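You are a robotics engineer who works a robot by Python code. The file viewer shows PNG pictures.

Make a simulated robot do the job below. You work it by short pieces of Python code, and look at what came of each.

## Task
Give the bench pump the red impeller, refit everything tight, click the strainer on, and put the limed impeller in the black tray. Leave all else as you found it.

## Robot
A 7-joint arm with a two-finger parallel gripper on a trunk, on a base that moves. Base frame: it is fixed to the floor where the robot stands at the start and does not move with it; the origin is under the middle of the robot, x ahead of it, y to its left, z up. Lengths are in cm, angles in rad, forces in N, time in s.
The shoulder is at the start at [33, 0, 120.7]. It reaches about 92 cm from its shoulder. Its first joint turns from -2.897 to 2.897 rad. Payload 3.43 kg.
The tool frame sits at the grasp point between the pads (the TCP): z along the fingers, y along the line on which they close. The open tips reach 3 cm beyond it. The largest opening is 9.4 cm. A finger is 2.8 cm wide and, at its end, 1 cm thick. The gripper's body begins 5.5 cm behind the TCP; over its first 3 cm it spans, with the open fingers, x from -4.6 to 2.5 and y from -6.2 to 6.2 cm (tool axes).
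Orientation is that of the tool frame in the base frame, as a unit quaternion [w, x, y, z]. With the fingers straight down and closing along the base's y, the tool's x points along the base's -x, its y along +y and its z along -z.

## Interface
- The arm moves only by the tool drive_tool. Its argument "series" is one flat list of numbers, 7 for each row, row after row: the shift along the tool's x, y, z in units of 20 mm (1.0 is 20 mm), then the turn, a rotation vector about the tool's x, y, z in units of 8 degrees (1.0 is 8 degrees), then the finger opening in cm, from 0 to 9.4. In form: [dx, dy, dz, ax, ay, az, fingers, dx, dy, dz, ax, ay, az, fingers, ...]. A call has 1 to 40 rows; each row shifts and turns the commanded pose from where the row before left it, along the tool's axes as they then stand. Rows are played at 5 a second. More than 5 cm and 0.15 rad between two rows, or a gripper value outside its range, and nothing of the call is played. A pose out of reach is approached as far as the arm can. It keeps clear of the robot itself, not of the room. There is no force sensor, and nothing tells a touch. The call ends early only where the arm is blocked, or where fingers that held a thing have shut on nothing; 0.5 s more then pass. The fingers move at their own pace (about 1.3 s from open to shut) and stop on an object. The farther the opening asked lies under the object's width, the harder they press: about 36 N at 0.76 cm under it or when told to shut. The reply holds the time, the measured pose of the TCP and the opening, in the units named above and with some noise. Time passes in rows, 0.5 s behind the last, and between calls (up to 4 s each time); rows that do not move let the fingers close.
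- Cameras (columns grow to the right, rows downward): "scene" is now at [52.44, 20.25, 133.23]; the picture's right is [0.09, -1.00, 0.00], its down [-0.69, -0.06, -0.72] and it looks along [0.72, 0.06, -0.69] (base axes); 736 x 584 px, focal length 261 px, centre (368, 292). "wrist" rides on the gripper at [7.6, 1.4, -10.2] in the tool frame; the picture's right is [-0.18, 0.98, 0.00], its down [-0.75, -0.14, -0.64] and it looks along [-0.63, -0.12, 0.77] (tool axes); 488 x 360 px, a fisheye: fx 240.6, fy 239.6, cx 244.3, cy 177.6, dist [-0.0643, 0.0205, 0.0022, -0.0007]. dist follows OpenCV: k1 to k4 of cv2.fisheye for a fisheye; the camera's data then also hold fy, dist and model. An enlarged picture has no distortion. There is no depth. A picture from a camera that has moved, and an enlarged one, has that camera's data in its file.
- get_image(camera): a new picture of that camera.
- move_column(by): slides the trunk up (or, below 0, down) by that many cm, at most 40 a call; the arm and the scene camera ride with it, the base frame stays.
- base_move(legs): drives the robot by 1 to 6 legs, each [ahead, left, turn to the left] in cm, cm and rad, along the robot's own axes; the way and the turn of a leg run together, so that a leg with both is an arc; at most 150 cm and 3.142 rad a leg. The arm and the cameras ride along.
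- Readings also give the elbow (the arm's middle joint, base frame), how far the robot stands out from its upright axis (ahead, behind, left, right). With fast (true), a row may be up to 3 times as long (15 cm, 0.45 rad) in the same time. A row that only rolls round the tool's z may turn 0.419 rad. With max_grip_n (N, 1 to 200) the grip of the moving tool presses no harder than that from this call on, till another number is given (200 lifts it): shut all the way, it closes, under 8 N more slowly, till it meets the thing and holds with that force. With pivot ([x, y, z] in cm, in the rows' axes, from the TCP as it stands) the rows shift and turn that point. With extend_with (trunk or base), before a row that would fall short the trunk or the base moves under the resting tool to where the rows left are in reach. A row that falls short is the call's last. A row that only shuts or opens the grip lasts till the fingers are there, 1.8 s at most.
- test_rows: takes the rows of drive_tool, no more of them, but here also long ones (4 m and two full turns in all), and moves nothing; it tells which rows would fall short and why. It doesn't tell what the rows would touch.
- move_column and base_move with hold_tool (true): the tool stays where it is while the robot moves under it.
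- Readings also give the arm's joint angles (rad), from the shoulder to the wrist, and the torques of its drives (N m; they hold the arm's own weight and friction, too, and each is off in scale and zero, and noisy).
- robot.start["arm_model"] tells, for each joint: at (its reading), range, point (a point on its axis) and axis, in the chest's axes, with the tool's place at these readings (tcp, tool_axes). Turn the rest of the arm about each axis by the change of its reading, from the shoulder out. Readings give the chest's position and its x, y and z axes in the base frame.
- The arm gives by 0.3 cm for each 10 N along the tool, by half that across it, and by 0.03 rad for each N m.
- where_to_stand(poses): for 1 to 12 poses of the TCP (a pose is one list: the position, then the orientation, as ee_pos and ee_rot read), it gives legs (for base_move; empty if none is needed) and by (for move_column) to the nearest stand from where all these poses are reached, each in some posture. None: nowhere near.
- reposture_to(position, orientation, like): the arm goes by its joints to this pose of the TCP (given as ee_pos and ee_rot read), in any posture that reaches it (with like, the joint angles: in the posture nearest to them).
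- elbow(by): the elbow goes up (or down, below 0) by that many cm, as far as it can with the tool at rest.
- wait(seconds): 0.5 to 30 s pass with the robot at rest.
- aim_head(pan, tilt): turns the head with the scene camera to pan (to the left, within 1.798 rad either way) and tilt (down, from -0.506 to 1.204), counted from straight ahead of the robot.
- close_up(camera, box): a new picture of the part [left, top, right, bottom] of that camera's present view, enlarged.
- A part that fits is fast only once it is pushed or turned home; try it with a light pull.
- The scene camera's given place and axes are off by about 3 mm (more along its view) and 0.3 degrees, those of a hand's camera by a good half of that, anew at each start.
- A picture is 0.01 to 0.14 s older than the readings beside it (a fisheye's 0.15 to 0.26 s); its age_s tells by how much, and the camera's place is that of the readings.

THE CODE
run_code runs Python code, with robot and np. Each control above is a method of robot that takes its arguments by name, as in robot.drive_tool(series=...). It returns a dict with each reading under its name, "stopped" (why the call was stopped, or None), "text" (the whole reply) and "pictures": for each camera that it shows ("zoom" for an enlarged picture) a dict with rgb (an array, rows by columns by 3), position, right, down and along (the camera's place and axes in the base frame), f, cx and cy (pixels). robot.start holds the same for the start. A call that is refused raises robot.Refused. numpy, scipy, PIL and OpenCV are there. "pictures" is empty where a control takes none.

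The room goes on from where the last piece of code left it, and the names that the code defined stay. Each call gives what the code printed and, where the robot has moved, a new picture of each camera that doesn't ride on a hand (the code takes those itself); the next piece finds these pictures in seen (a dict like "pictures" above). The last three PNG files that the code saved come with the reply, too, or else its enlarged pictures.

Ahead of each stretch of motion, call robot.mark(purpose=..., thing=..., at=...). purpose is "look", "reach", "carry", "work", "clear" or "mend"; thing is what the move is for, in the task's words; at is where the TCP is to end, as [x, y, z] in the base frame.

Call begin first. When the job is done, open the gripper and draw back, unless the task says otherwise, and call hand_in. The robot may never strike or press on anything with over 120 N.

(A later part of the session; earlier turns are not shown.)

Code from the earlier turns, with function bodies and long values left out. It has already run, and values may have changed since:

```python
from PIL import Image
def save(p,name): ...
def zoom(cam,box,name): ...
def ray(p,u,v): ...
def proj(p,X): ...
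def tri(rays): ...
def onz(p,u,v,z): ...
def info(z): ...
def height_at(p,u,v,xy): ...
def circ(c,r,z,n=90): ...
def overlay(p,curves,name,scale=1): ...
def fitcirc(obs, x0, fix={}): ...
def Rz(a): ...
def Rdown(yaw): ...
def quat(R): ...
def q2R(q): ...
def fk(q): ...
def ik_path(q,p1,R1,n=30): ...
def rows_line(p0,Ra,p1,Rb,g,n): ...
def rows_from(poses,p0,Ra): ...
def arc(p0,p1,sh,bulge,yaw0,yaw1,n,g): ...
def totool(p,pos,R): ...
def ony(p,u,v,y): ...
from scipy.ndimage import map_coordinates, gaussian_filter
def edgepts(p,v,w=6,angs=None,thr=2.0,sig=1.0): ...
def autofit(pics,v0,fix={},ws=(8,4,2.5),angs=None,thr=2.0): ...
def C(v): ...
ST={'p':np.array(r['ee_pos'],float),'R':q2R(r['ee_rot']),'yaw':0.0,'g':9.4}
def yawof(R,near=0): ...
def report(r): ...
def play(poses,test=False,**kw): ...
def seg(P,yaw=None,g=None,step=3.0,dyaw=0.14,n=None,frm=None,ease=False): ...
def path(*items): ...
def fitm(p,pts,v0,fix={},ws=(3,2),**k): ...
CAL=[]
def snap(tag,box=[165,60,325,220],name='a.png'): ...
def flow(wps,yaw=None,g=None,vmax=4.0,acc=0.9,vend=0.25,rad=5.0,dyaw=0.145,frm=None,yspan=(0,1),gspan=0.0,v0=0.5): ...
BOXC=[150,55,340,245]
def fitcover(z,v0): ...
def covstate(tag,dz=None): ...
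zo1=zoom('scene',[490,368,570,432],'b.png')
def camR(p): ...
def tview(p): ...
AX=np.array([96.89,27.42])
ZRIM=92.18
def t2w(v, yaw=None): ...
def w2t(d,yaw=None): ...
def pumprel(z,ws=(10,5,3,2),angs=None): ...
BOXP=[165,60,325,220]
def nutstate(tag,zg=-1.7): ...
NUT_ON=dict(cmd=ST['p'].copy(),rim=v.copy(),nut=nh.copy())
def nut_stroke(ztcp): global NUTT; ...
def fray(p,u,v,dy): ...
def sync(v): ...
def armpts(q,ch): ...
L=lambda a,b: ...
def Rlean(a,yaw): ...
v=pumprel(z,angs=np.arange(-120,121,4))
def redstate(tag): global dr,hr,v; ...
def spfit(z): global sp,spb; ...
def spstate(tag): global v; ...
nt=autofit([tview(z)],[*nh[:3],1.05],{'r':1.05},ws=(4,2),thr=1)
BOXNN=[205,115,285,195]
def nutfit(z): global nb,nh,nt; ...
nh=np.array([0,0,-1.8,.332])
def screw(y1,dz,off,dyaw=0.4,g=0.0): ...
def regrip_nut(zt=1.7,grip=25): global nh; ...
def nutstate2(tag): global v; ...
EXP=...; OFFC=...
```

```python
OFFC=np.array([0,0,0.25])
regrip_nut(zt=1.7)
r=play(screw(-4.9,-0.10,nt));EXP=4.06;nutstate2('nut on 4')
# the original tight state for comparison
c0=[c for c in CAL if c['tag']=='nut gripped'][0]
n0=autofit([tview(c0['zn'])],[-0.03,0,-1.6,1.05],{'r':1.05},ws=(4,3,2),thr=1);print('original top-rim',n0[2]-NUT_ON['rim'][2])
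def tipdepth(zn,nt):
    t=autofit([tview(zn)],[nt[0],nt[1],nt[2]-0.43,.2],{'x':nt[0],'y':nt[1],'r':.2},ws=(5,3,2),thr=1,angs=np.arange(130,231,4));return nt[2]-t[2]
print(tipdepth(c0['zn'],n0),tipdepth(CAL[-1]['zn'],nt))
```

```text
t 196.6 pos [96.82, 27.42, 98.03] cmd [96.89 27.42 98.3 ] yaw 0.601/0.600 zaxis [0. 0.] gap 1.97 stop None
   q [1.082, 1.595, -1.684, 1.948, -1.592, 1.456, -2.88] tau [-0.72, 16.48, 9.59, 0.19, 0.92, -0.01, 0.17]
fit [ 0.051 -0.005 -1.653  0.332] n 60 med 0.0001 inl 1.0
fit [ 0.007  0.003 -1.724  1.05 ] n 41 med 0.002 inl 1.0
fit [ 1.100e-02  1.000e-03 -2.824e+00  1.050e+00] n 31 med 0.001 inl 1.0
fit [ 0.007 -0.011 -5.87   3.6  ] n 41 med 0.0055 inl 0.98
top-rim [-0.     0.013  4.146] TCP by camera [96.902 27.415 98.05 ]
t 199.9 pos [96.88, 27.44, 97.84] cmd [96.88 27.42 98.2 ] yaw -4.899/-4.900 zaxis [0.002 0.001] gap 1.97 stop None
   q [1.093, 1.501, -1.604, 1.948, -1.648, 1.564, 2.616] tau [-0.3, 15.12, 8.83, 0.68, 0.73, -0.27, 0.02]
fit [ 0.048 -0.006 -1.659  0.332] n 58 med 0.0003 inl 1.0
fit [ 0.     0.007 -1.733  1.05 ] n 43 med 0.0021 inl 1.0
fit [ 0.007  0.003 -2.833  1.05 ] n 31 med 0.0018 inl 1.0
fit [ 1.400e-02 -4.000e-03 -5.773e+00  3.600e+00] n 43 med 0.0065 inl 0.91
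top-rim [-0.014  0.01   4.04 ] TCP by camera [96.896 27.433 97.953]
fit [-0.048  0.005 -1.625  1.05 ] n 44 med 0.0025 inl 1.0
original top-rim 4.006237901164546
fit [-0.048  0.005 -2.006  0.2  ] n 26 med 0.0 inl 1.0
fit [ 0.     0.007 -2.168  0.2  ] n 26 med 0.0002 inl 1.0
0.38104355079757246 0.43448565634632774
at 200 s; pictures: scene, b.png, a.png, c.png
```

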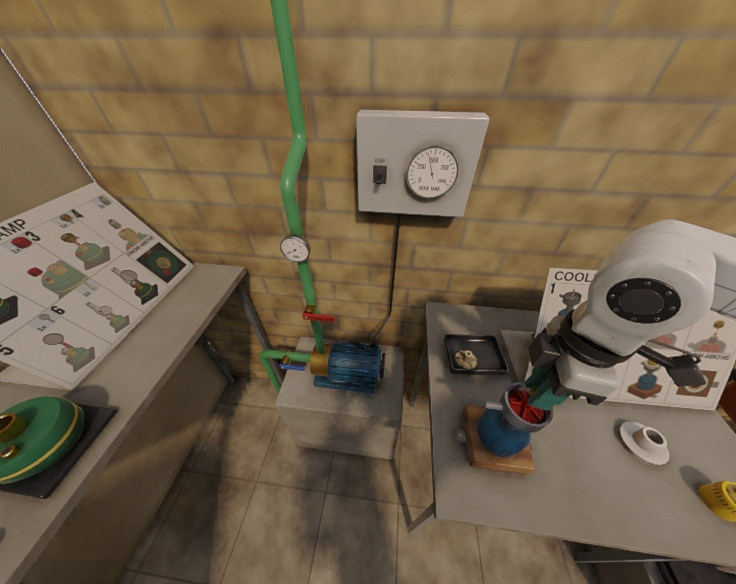

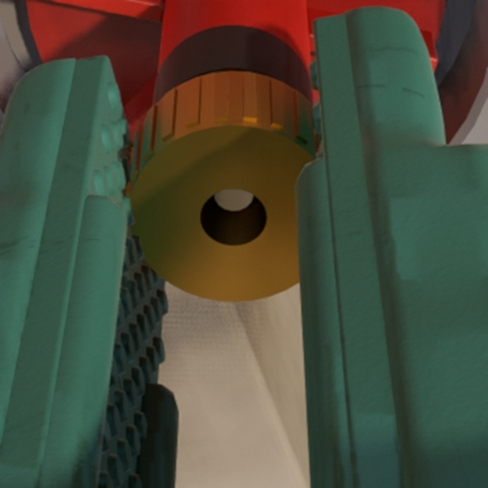

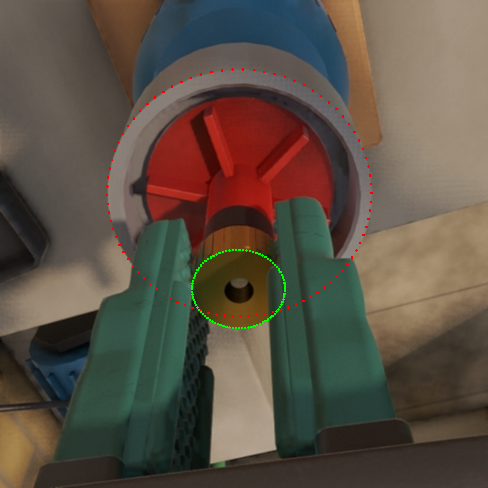

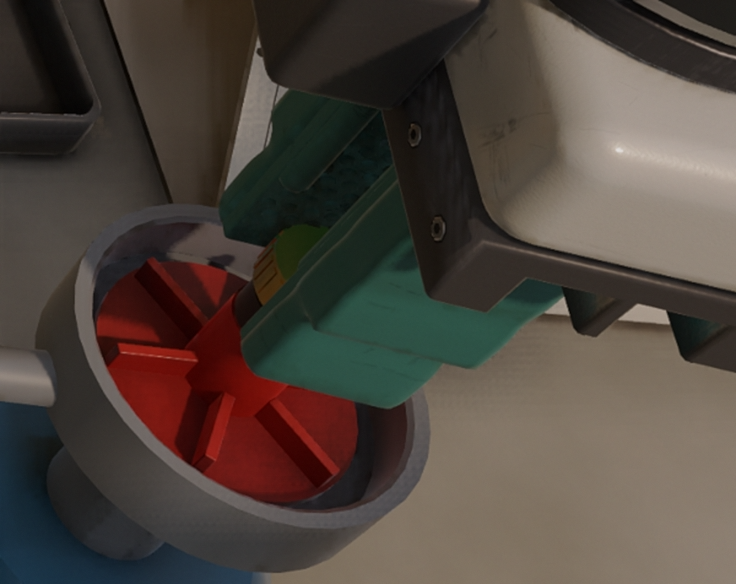

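```python
EXP=4.03
regrip_nut(zt=1.68,grip=200)
def knurl(zn,nt,r=1.075,dz=(0.25,0.9),span=50):
    t=np.radians(np.arange(-span,span+.1,0.5));im=zn['rgb'].astype(float).mean(2);out=0
    for h in np.linspace(*dz,8):
        uv=proj(tview(zn),np.stack([nt[0]+r*np.cos(t+0.18),nt[1]-r*np.sin(t+0.18),np.full(len(t),nt[2]-h)],1))
        out=out+map_coordinates(im,[uv[:,1],uv[:,0]],order=1)
    out=np.log(out);return out-gaussian_filter(out,8)
STRIP=[CAL[-1]['zn']['rgb'][60:200,120:350]]
r=play(screw(-1.9,-0.04,nt));nutstate2('nut on 5');print('depth',tipdepth(CAL[-1]['zn'],nt));STRIP.append(CAL[-1]['zn']['rgb'][60:200,120:350])
import io,contextlib
for k in range(8):
    if r['joint torques'][6]>0.33 or r['stopped']: break
    r=play(screw(ST['yaw']-0.24,-0.004,nt,dyaw=0.12))
    with contextlib.redirect_stdout(io.StringIO()):
        nutstate2('nut on 5');dd=tipdepth(CAL[-1]['zn'],nt)
    print('depth',dd);STRIP.append(CAL[-1]['zn']['rgb'][60:200,120:350])
Image.fromarray(np.vstack(STRIP)).save('a.png')
```

```text
t 204.7 pos [96.93, 27.44, 97.83] cmd [96.89 27.42 98.15] yaw 0.599/0.600 zaxis [-0.003  0.003] gap 1.97 stop None
   q [1.082, 1.588, -1.688, 1.943, -1.595, 1.454, -2.883] tau [-0.32, 15.48, 8.72, 0.67, 0.94, -0.02, 0.18]
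fit [ 0.097 -0.011 -1.624  0.332] n 59 med 0.0003 inl 1.0
fit [ 3.900e-02  1.000e-03 -1.714e+00  1.050e+00] n 42 med 0.0023 inl 1.0
fit [ 0.044  0.003 -2.814  1.05 ] n 33 med 0.0028 inl 1.0
fit [ 0.041  0.014 -5.767  3.6  ] n 40 med 0.0052 inl 0.98
top-rim [-2.000e-03 -1.400e-02  4.053e+00] TCP by camera [96.916 27.455 97.947]
t 206.5 pos [96.86, 27.42, 97.82] cmd [96.85 27.36 98.11] yaw -1.899/-1.900 zaxis [ 0.005 -0.004] gap 1.97 stop None
   q [1.087, 1.555, -1.663, 1.948, -1.625, 1.491, -0.377] tau [0.1, 15.1, 8.79, 0.55, 0.82, -0.02, 0.12]
fit [ 0.075 -0.009 -1.662  0.332] n 60 med 0.0026 inl 1.0
fit [ 0.046 -0.004 -1.702  1.05 ] n 43 med 0.0022 inl 1.0
fit [ 0.05  -0.    -2.802  1.05 ] n 31 med 0.0015 inl 1.0
fit [ 0.042  0.016 -5.742  3.6  ] n 41 med 0.0016 inl 0.93
top-rim [ 4.00e-03 -2.00e-02  4.04e+00] TCP by camera [96.892 27.375 97.922]
fit [ 0.046 -0.004 -2.097  0.2  ] n 26 med 0.0007 inl 1.0
depth 0.39454846482882444
t 207.3 pos [96.85, 27.43, 97.82] cmd [96.84 27.37 98.11] yaw -2.138/-2.140 zaxis [ 0.004 -0.003] gap 1.97 stop None
   q [1.087, 1.553, -1.662, 1.948, -1.625, 1.494, -0.138] tau [-0.2, 15.29, 8.84, 0.68, 0.68, -0.15, 0.11]
depth 0.3923924931608842
t 208.0 pos [96.84, 27.44, 97.82] cmd [96.83 27.38 98.1 ] yaw -2.382/-2.380 zaxis [ 0.003 -0.003] gap 1.97 stop None
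   q [1.087, 1.552, -1.66, 1.948, -1.627, 1.497, 0.105] tau [-0.55, 15.11, 8.97, 1.04, 0.77, -0.27, 0.16]
depth 0.498953232373474
t 208.9 pos [96.83, 27.44, 97.81] cmd [96.82 27.39 98.1 ] yaw -2.618/-2.620 zaxis [ 0.001 -0.002] gap 1.97 stop None
   q [1.089, 1.548, -1.656, 1.948, -1.627, 1.499, 0.339] tau [-1.65, 15.16, 9.15, 1.79, 0.96, -0.56, 0.22]
depth 0.507955349172891
t 209.7 pos [96.86, 27.46, 97.81] cmd [96.82 27.4  98.09] yaw -2.859/-2.860 zaxis [ 0.001 -0.004] gap 1.99 stop None
   q [1.086, 1.546, -1.655, 1.946, -1.628, 1.503, 0.579] tau [-1.96, 15.35, 9.06, 0.97, 1.13, -0.42, 0.35]
depth 0.5022880175709812
at 210 s; pictures: scene, b.png, c.png, a.png
```

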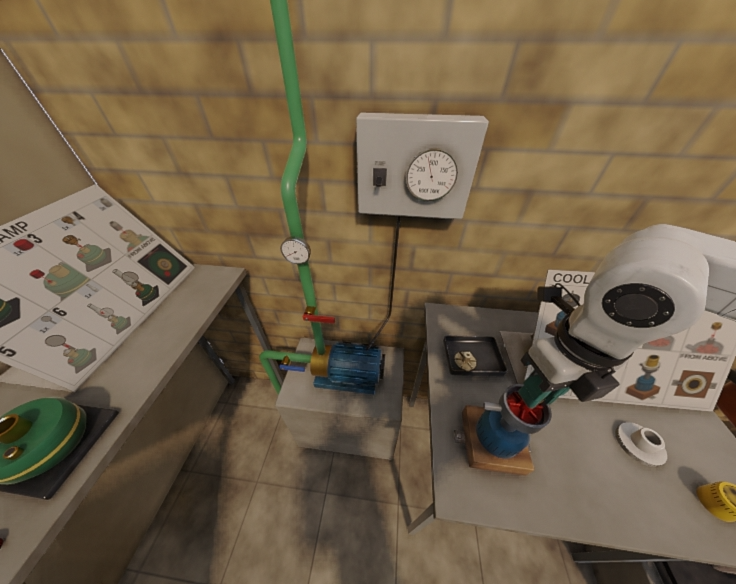

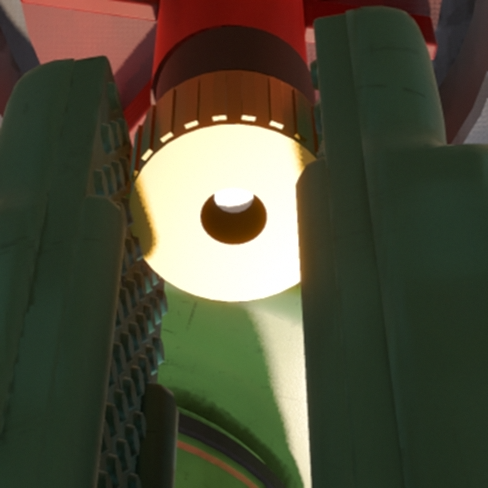

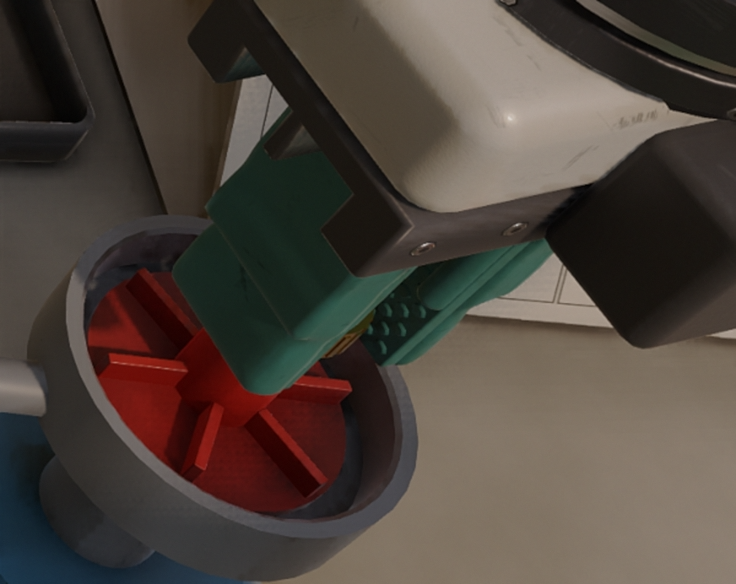

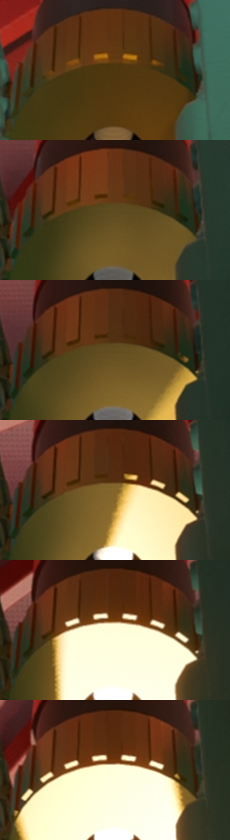

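```python
STRIP=[STRIP[-1]]
for k in range(3):
    r=play(screw(ST['yaw']-0.1,0,nt,dyaw=0.1))
    with contextlib.redirect_stdout(io.StringIO()): nutstate2('nut on 6')
    STRIP.append(CAL[-1]['zn']['rgb'][60:200,120:350])
    if r['joint torques'][6]>0.6 or r['stopped']: break
im=Image.fromarray(np.vstack(STRIP));im.resize((im.width*2,im.height*2),Image.LANCZOS).save('a.png')
```

```text
t 210.2 pos [96.82, 27.46, 97.81] cmd [96.81 27.41 98.09] yaw -2.957/-2.960 zaxis [-0.001 -0.006] gap 1.99 stop None
   q [1.086, 1.545, -1.655, 1.948, -1.628, 1.506, 0.679] tau [-1.37, 15.73, 9.07, 1.75, 1.17, -0.51, 0.32]
t 210.7 pos [96.87, 27.47, 97.8] cmd [96.81 27.42 98.09] yaw -3.052/-3.060 zaxis [-0.002 -0.002] gap 1.98 stop None
   q [1.087, 1.543, -1.653, 1.946, -1.628, 1.506, 0.775] tau [-1.11, 14.3, 8.94, 1.41, 1.46, -0.45, 0.2]
t 211.3 pos [96.81, 27.47, 97.8] cmd [96.82 27.42 98.09] yaw -3.156/-3.160 zaxis [-0.    -0.004] gap 1.95 stop None
   q [1.087, 1.543, -1.653, 1.95, -1.632, 1.506, 0.878] tau [-1.06, 14.69, 8.82, 1.85, 1.42, -0.41, 0.32]
at 211 s; pictures: scene, b.png, c.png, a.png
```

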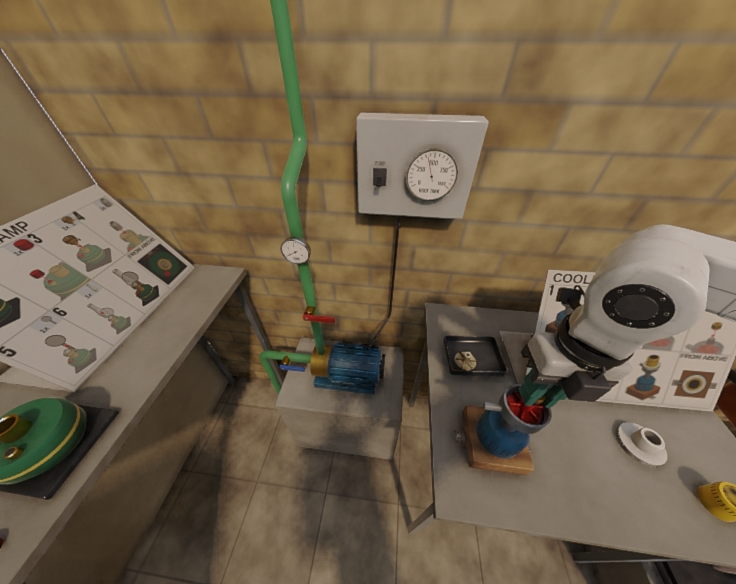

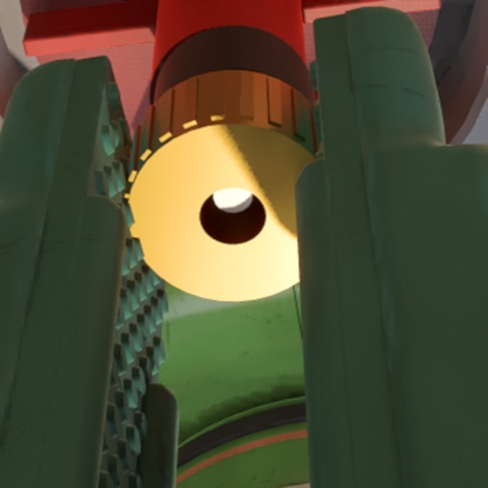

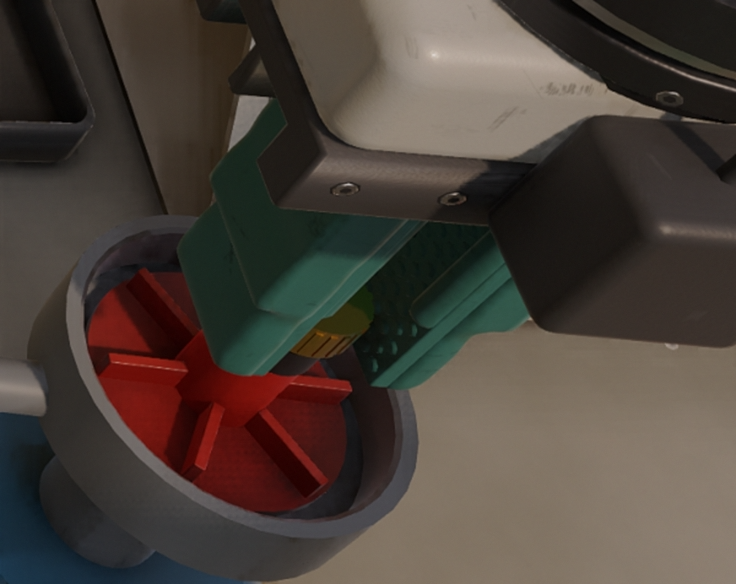

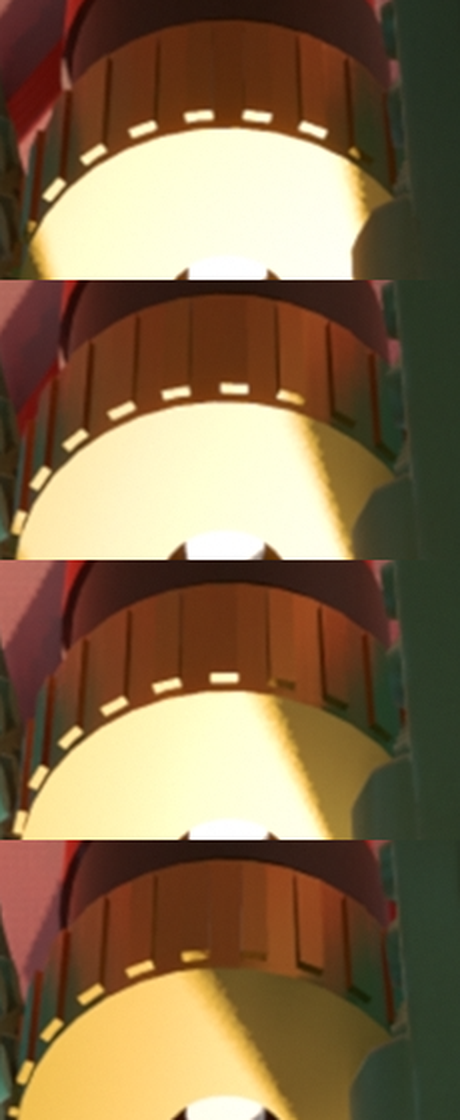

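```python
robot.mark(purpose='clear',thing='impeller nut',at=[*AX,102])
r=play([(ST['p'],ST['R'],4.5)])
EXP=4.0;nutstate2('nut done');sync(v)
robot.mark(purpose='reach',thing='pump cover',at=[98.92,-3.45,77.15])
ps=flow([[ST['p'][0],ST['p'][1],103],[97.5,11,101.5],[98.92,-3.45,91],[98.92,-3.45,80.2]],rad=[2.5,7,6],vend=0.08,yaw=-1.57,yspan=(0.1,0.7),g=9.4)
t=play(ps,test=True);print(len(ps),t)
r=play(ps)
z=snap('above cover 2',box=[165,50,325,210])
g=w2t(np.array([98.92,-3.45,75.25])-np.array(r['ee_pos']))
cv=autofit([tview(z)],[*g,4],{'r':4},ws=(12,6,3,2),thr=1)
cb=autofit([tview(z)],[cv[0],cv[1],cv[2]+2.9,1.4],{'r':1.4},ws=(6,3,2),thr=1)
overlay(tview(z),[C(cv),C(cb)],'a.png')
zo8=zoom('scene',[490,368,570,432],'b.png')
rim=autofit([zo8],[97.07,27.6,91.65,3.6],{'r':3.6},ws=(12,6,3,2))
hs=autofit([zo8],[*rim[:2],rim[2]+4,1.05],{'r':1.05,'x':rim[0],'y':rim[1]},ws=(6,3,2),thr=1);print(hs[2]-rim[2])
rim=autofit([zo1],[97.07,27.6,91.65,3.6],{'r':3.6},ws=(12,6,3,2))
hs=autofit([zo1],[*rim[:2],rim[2]+4,1.05],{'r':1.05,'x':rim[0],'y':rim[1]},ws=(6,3,2),thr=1);print('orig',hs[2]-rim[2])
```

```text
t 212.2 pos [96.87, 27.44, 97.94] cmd [96.82 27.42 98.09] yaw -3.164/-3.160 zaxis [ 0.002 -0.002] gap 4.55 stop None
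   q [1.087, 1.541, -1.653, 1.948, -1.632, 1.506, 0.887] tau [-0.77, 15.18, 9.34, 1.05, 0.94, 0.01, 0.08]
fit [ 0.065 -0.028 -1.622  0.332] n 59 med 0.0021 inl 1.0
fit [ 0.069 -0.029 -1.608  1.05 ] n 55 med 0.0017 inl 1.0
fit [ 0.066 -0.026 -2.708  1.05 ] n 32 med 0.0024 inl 1.0
fit [ 0.029 -0.012 -5.657  3.6  ] n 44 med 0.0053 inl 0.98
top-rim [ 0.04  -0.017  4.048] TCP by camera [96.861 27.432 97.837]
19 every row is in reach
t 216.4 pos [98.85, -3.51, 80.1] cmd [98.92 -3.45 80.2 ] yaw -1.571/-1.570 zaxis [0. 0.] gap 9.32 stop None
   q [1.377, 1.311, -1.798, 1.201, -1.742, 1.269, -1.691] tau [-0.38, 19.82, 8.5, 1.7, 0.86, -0.1, 0.17]
fit [ 0.044 -0.01  -5.065  4.   ] n 52 med 0.0049 inl 0.96
fit [-0.034  0.007 -2.286  1.4  ] n 55 med 0.0002 inl 0.98
fit [97.112 27.552 91.572  3.6  ] n 55 med 0.0041 inl 0.98
fit [97.112 27.552 95.582  1.05 ] n 52 med 0.0026 inl 1.0
4.009536300852787
fit [97.115 27.556 91.569  3.6  ] n 53 med 0.0033 inl 1.0
fit [97.115 27.556 95.578  1.05 ] n 51 med 0.0023 inl 1.0
orig 4.009612516404303
at 216 s; pictures: scene, c.png, a.png, b.png
```

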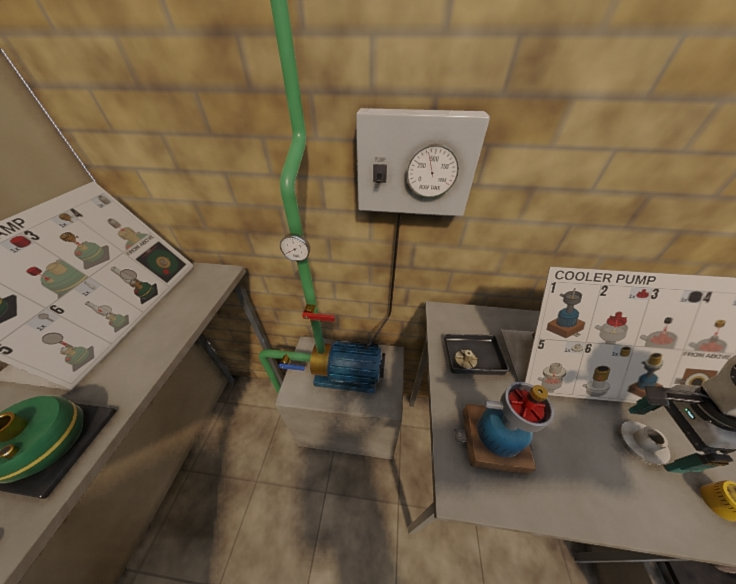

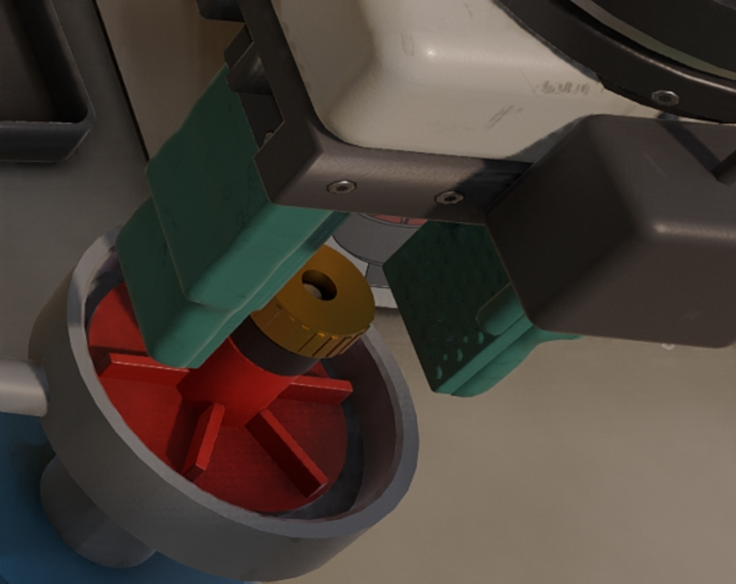

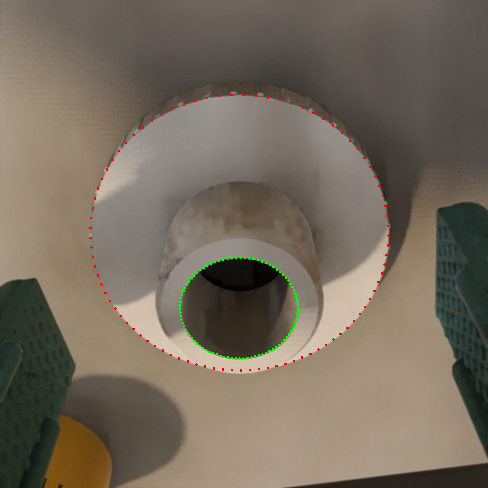

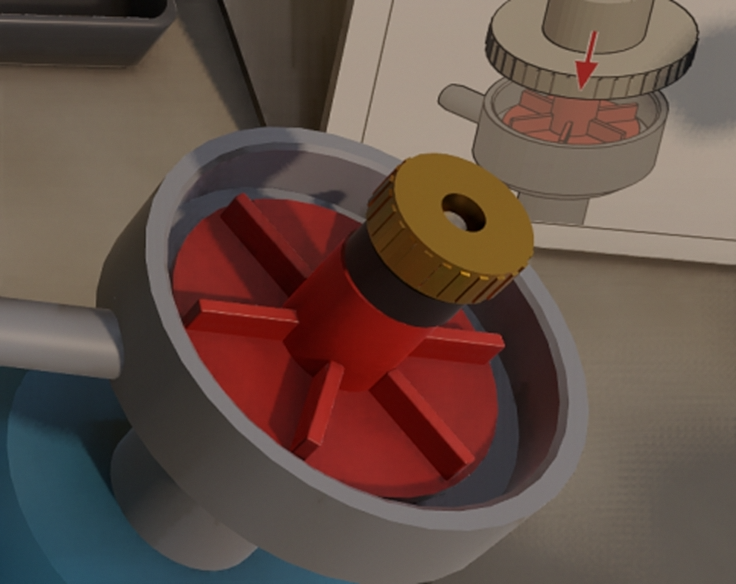

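```python
tgt=ST['p']+t2w(cv)+[0,0,1.92];print(tgt)
r=play(path(dict(P=tgt+[0,0,0.3],n=3),dict(P=tgt,n=1),dict(g=0.0,n=1)),max_grip_n=30)
def cvfit(z):
    global cv,cb
    cv=autofit([tview(z)],cv,{'r':4},ws=(8,4,2.5,2),thr=1)
    cb=autofit([tview(z)],[cv[0],cv[1],cv[2]+2.85,1.39],{'z':cv[2]+2.85},ws=(6,3,2),thr=1)
z=snap('cover gripped 2',box=BOXC);cv=np.array([0,0,-1.9,4]);cvfit(z)
overlay(tview(z),[C(cv),C(cb)],'a.png')
```

```text
[98.92977467 -3.40639021 77.05534906]
t 218.6 pos [98.81, -3.42, 77.02] cmd [98.93 -3.41 77.06] yaw -1.571/-1.570 zaxis [-0.003  0.   ] gap 7.84 stop None
   q [1.361, 1.272, -1.81, 1.152, -1.759, 1.237, -1.712] tau [-0.36, 19.47, 7.86, 1.84, 0.93, -0.12, 0.06]
fit [ 1.90e-02  2.00e-03 -1.87e+00  4.00e+00] n 49 med 0.0067 inl 0.94
fit [-0.032  0.017  0.98   1.395] n 52 med 0.0009 inl 1.0
at 219 s; pictures: scene, a.png
```

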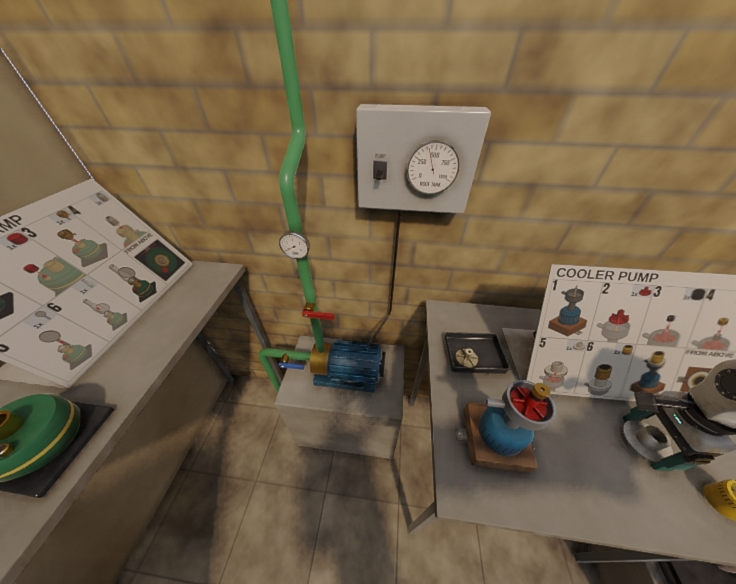

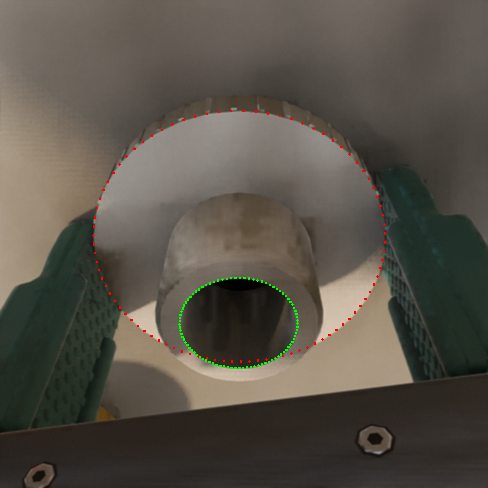

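```python
robot.mark(purpose='carry',thing='pump cover',at=[*AX,95.0])
A0=np.array([*AX,0])-t2w([cv[0],cv[1],0],0.6)
ps=flow([[ST['p'][0],ST['p'][1],91],[98,10,102],A0+[0,0,102.6],A0+[0,0,99.7]],rad=[6,7,2],vend=0.08,yaw=0.6,yspan=(0.15,0.87))
t=play(ps,test=True);print(len(ps),t)
if t.startswith('every'):
    r=play(ps)
    z=snap('cover above',box=BOXC);cvfit(z)
    zu=zoom('wrist',[175,35,315,175],'b.png')
    zs9=zoom('scene',[490,350,600,438],'c.png')
```

```text
21 every row is in reach
t 223.1 pos [96.91, 27.48, 99.73] cmd [96.9  27.43 99.7 ] yaw 0.593/0.600 zaxis [-0.001  0.002] gap 7.84 stop None
   q [1.089, 1.609, -1.614, 1.95, -1.55, 1.515, -2.875] tau [-0.05, 15.21, 8.59, 0.41, 0.89, -0.04, 0.13]
fit [ 0.018  0.    -1.852  4.   ] n 46 med 0.0059 inl 0.93
fit [-0.02   0.015  0.998  1.396] n 55 med 0.0009 inl 0.96
at 223 s; pictures: scene, a.png, b.png, c.png
```

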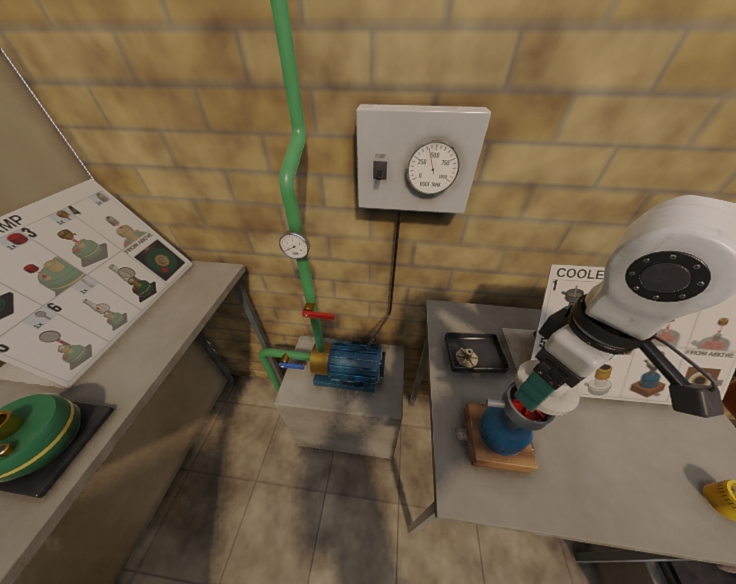

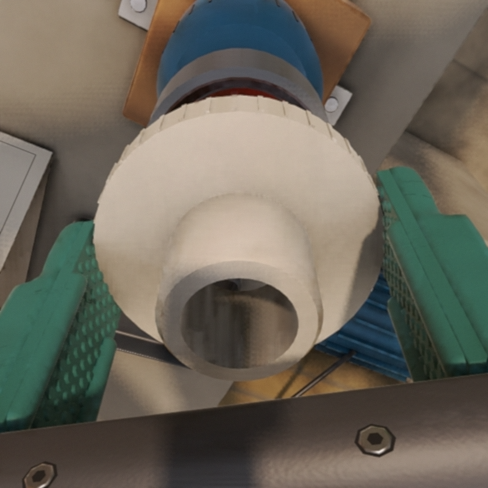

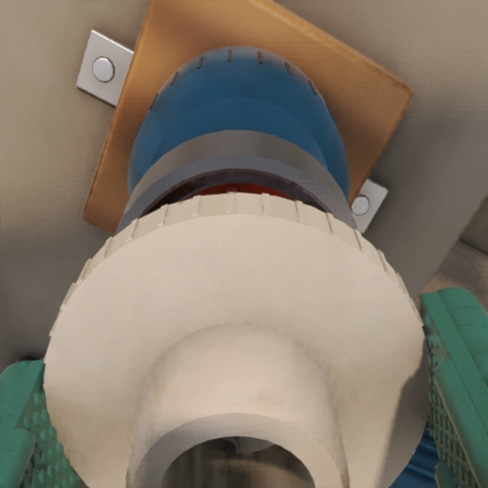

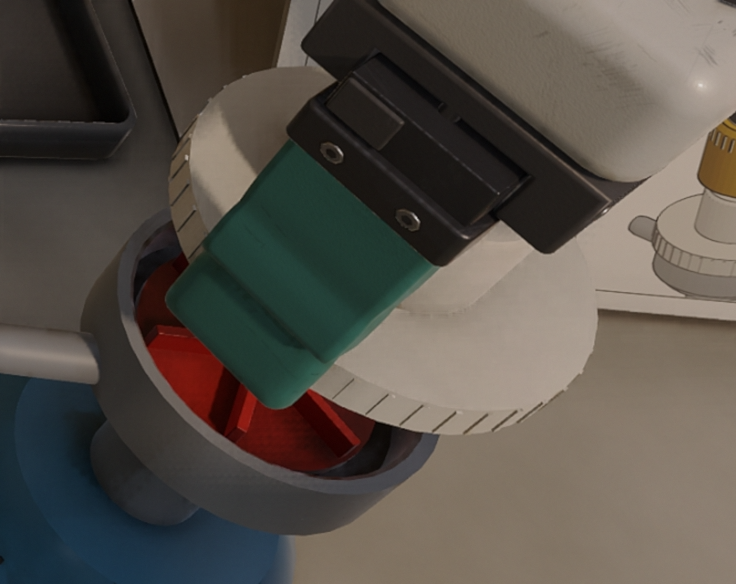

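```python
c0=[c for c in CAL if c['tag']=='nut above'][0];v0=np.array([0.005,0.03,-7.346,3.6])
cbot=fitm(tview(c0['z']),[(240,31),(160,68),(320,62)],[v0[0],v0[1],-10,3.6],{'x':v0[0],'y':v0[1],'r':3.6},angs=np.arange(-65,46,3));DB=cbot[2]-v0[2];print(DB)
zg=ZRIM-r['ee_pos'][2]-0.1
a1=autofit([tview(zu)],[0,0,zg+DB,3.6],{'z':zg+DB,'r':3.6},ws=(8,4,2),angs=np.arange(-65,46,3),thr=1)
a2=autofit([tview(zu)],[a1[0],a1[1],zg,3.6],{'z':zg,'r':3.6},ws=(4,2),angs=np.arange(-70,51,3),thr=.5)
overlay(tview(zu),[C(a1),C(a2),C(cv)],'a.png',2)
rim=autofit([zs9],[97.11,27.555,91.572,3.6],{'r':3.6,'z':91.572},ws=(4,2),angs=np.arange(50,230,3),thr=.5)
cs_=fitm(zs9,[(190,160),(290,67),(597,320),(450,412),(380,393),(560,385)],[*rim[:2],97.4,4],{'r':4},ws=(4,2))
print((cs_-rim)[:3],w2t((cs_-rim)[:3]))
overlay(zs9,[C(rim),C(cs_)],'b.png')
```

```text
fit [ 5.000e-03  3.000e-02 -9.976e+00  3.600e+00] n 36 med 0.0006 inl 1.0
-2.630018747547407
fit [ -0.018   0.061 -10.28    3.6  ] n 36 med 0.0057 inl 1.0
fit [-0.016  0.06  -7.65   3.6  ] n 36 med 0.0055 inl 0.97
fit [97.113 27.557 91.572  3.6  ] n 56 med 0.0056 inl 1.0
fit [97.04  27.642 97.326  4.   ] n 31 med 0.0086 inl 0.9
[-0.07241091  0.08465458  5.75384189] [ 0.01196373 -0.11075471  5.75384189]
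at 223 s; pictures: a.png, b.png
```

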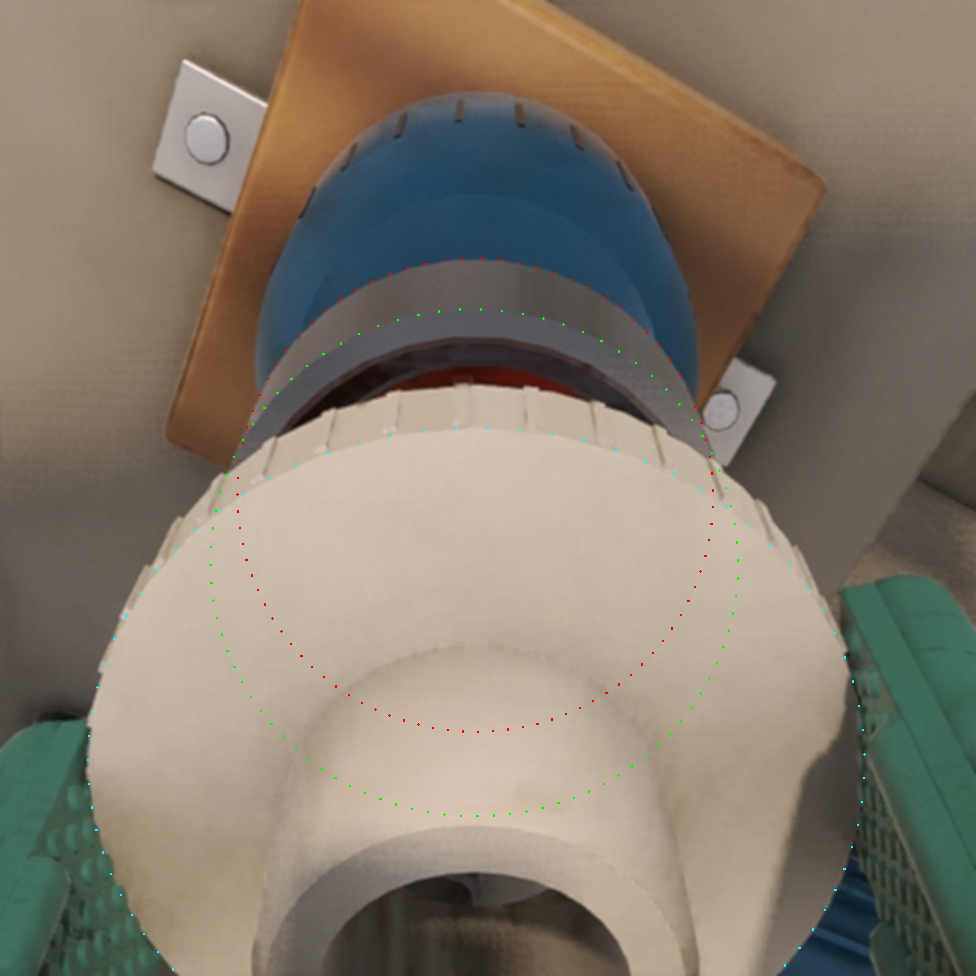

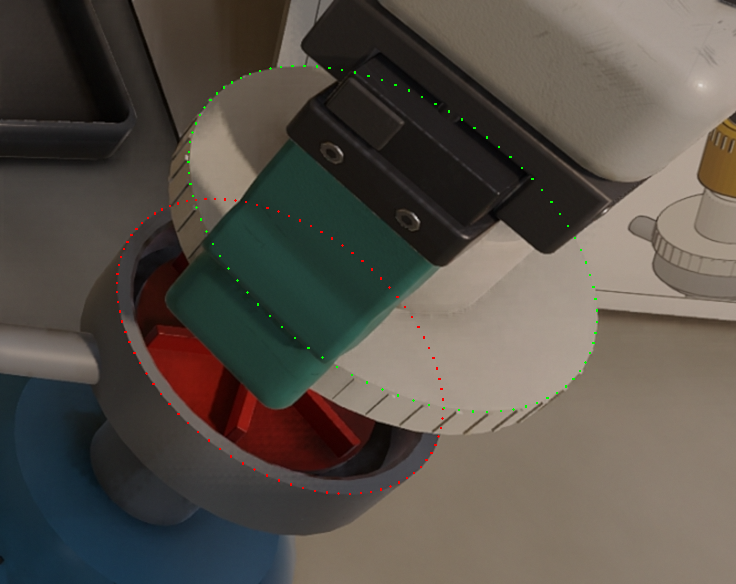

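```python
P1=ST['p']+t2w([-0.03,0.07,0])
r=play(flow([P1-[0,0,0.5],P1-[0,0,4.3]],vmax=1.0,acc=0.4,vend=0.08,rad=0.3))
def covstate2(tag,d):
    global nn
    z=snap(tag,box=BOXC);cvfit(z)
    zn=zoom('wrist',[205,140,285,220],'b.png')
    nn=autofit([tview(zn)],[cv[0],cv[1],cv[2]+d,.332],{'r':.332,'z':cv[2]+d},ws=(14,8,4,2),thr=1)
    nn=autofit([tview(zn)],[*nn[:3],1.05],{'r':1.05},ws=(5,3,2),thr=1)
    print('nut-cover',(nn-cv)[:3].round(3))
    overlay(tview(zn),[C(nn),C(cb)],'b.png');overlay(tview(z),[C(cv),C(nn)],'a.png');CAL[-1]['zs']=zoom('scene',[490,355,590,435],'c.png')
covstate2('cover near',2.5)
```

```text
t 224.8 pos [96.9, 27.41, 95.27] cmd [96.97 27.39 95.4 ] yaw 0.593/0.600 zaxis [-0.001  0.002] gap 7.84 stop None
   q [1.084, 1.552, -1.691, 1.941, -1.63, 1.464, -2.875] tau [-0.97, 16.21, 9.18, 0.79, 1.08, 0.04, 0.06]
fit [ 1.900e-02 -1.000e-03 -1.853e+00  4.000e+00] n 47 med 0.0076 inl 0.91
fit [-0.02   0.014  0.997  1.396] n 56 med 0.0007 inl 1.0
fit [-0.036  0.029  0.647  0.332] n 59 med 0.0046 inl 1.0
fit [0.023 0.018 0.723 1.05 ] n 54 med 0.0013 inl 1.0
nut-cover [0.003 0.019 2.576]
at 225 s; pictures: scene, b.png, a.png, c.png
```

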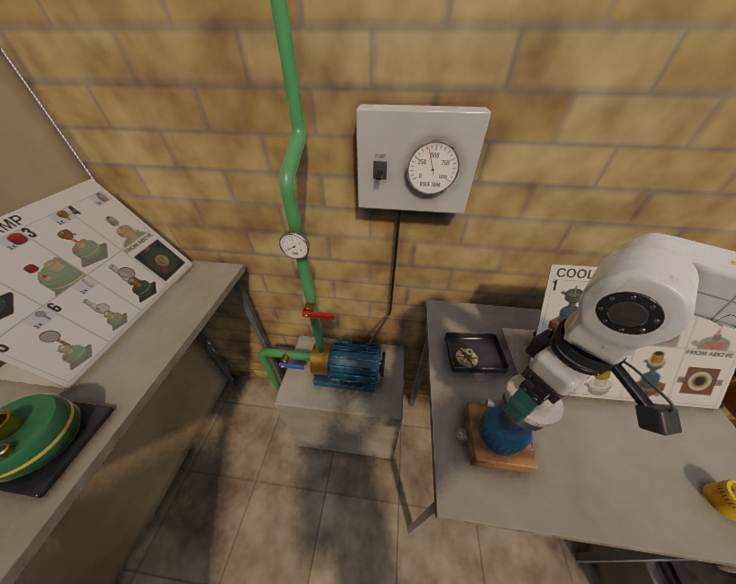

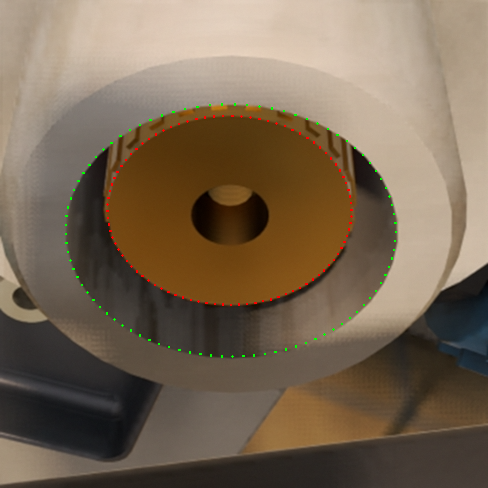

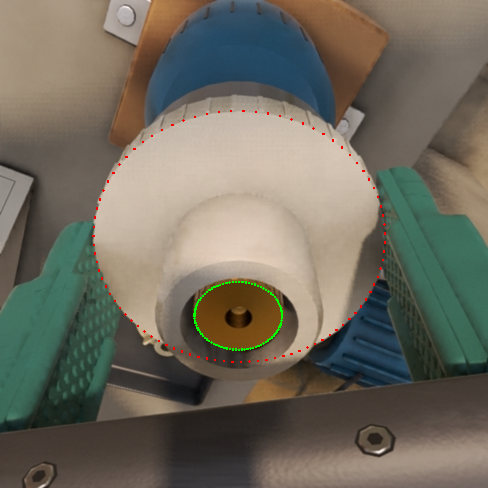

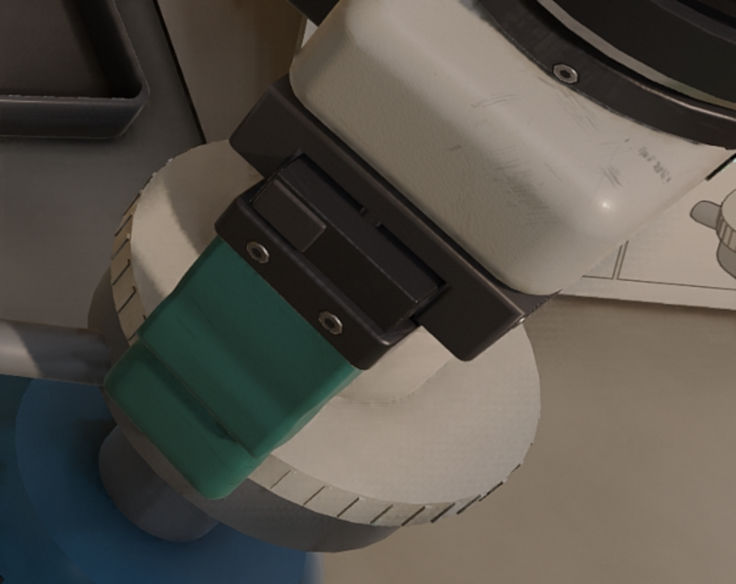

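```python
r=play(path(dict(P=ST['p']+t2w([0,0.015,-0.68]),n=3)))
covstate2('cover on thread',3.08)
```

```text
t 225.7 pos [97.02, 27.43, 95.01] cmd [96.98 27.38 94.72] yaw 0.593/0.600 zaxis [-0.001  0.002] gap 7.84 stop None
   q [1.082, 1.548, -1.698, 1.937, -1.637, 1.461, -2.875] tau [-0.34, 13.5, 6.32, 0.19, 0.19, -0.35, 0.12]
fit [ 2.500e-02 -1.000e-03 -1.856e+00  4.000e+00] n 47 med 0.0088 inl 0.94
fit [-0.009  0.009  0.994  1.394] n 59 med 0.0006 inl 0.98
fit [ 0.109 -0.019  1.224  0.332] n 60 med 0.0022 inl 1.0
fit [ 0.03  -0.003  1.132  1.05 ] n 53 med 0.0014 inl 1.0
nut-cover [ 5.000e-03 -2.000e-03  2.988e+00]
at 226 s; pictures: scene, b.png, a.png, c.png
```

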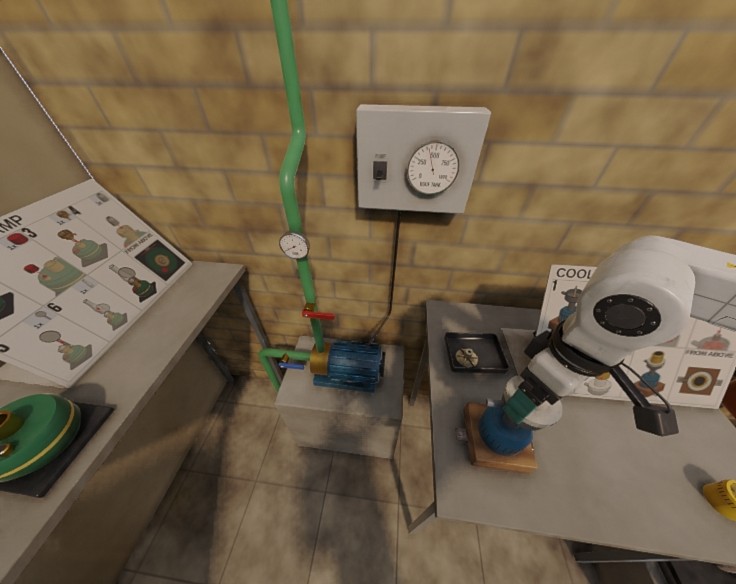

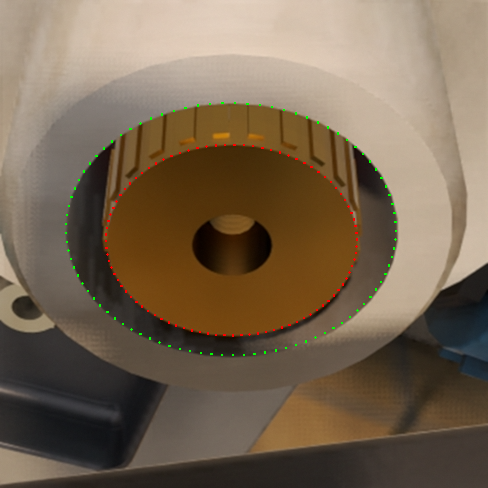

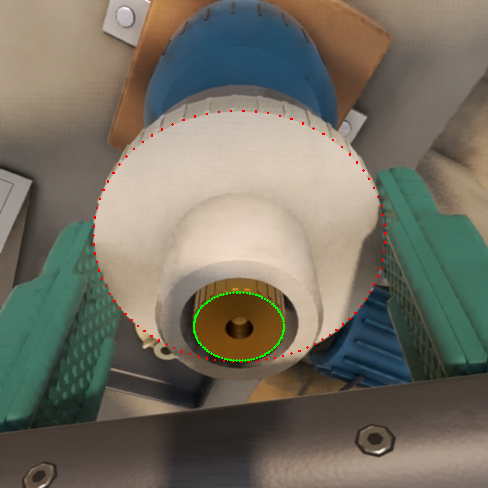

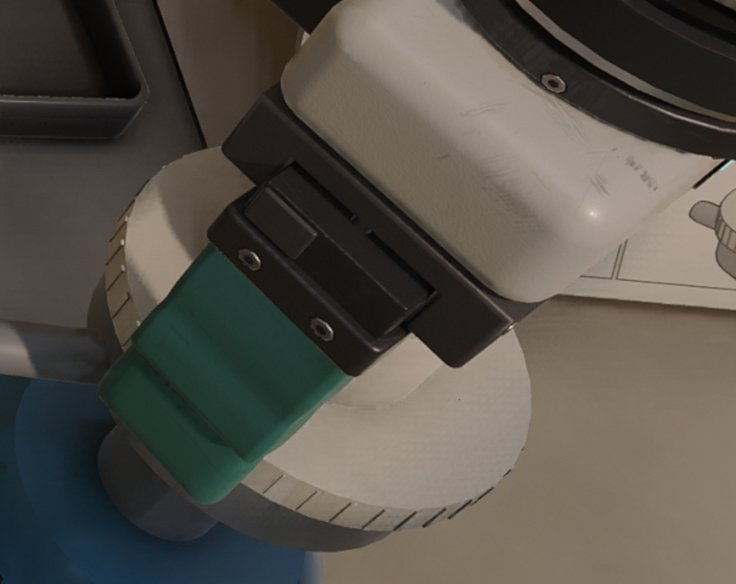

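```python
robot.mark(purpose='work',thing='pump cover',at=[*AX,94.4])
r=play(screw(-4.9,-0.17,cv,dyaw=0.35))
covstate2('cover on 1',3.21)
```

```text
t 229.3 pos [96.86, 27.4, 94.75] cmd [96.96 27.39 94.55] yaw -4.897/-4.900 zaxis [-0.002 -0.001] gap 7.84 stop None
   q [1.098, 1.29, -1.497, 1.943, -1.81, 1.738, 2.571] tau [-0.71, 13.94, 7.28, 1.72, 0.48, 0.25, 0.15]
fit [ 0.018  0.007 -1.866  4.   ] n 48 med 0.0066 inl 0.9
fit [-0.02   0.012  0.984  1.398] n 60 med 0.0007 inl 1.0
fit [-0.009  0.003  1.344  0.332] n 60 med 0.0047 inl 1.0
fit [ 0.038 -0.005  1.405  1.05 ] n 52 med 0.0023 inl 1.0
nut-cover [ 0.021 -0.012  3.27 ]
at 229 s; pictures: scene, b.png, a.png, c.png
```

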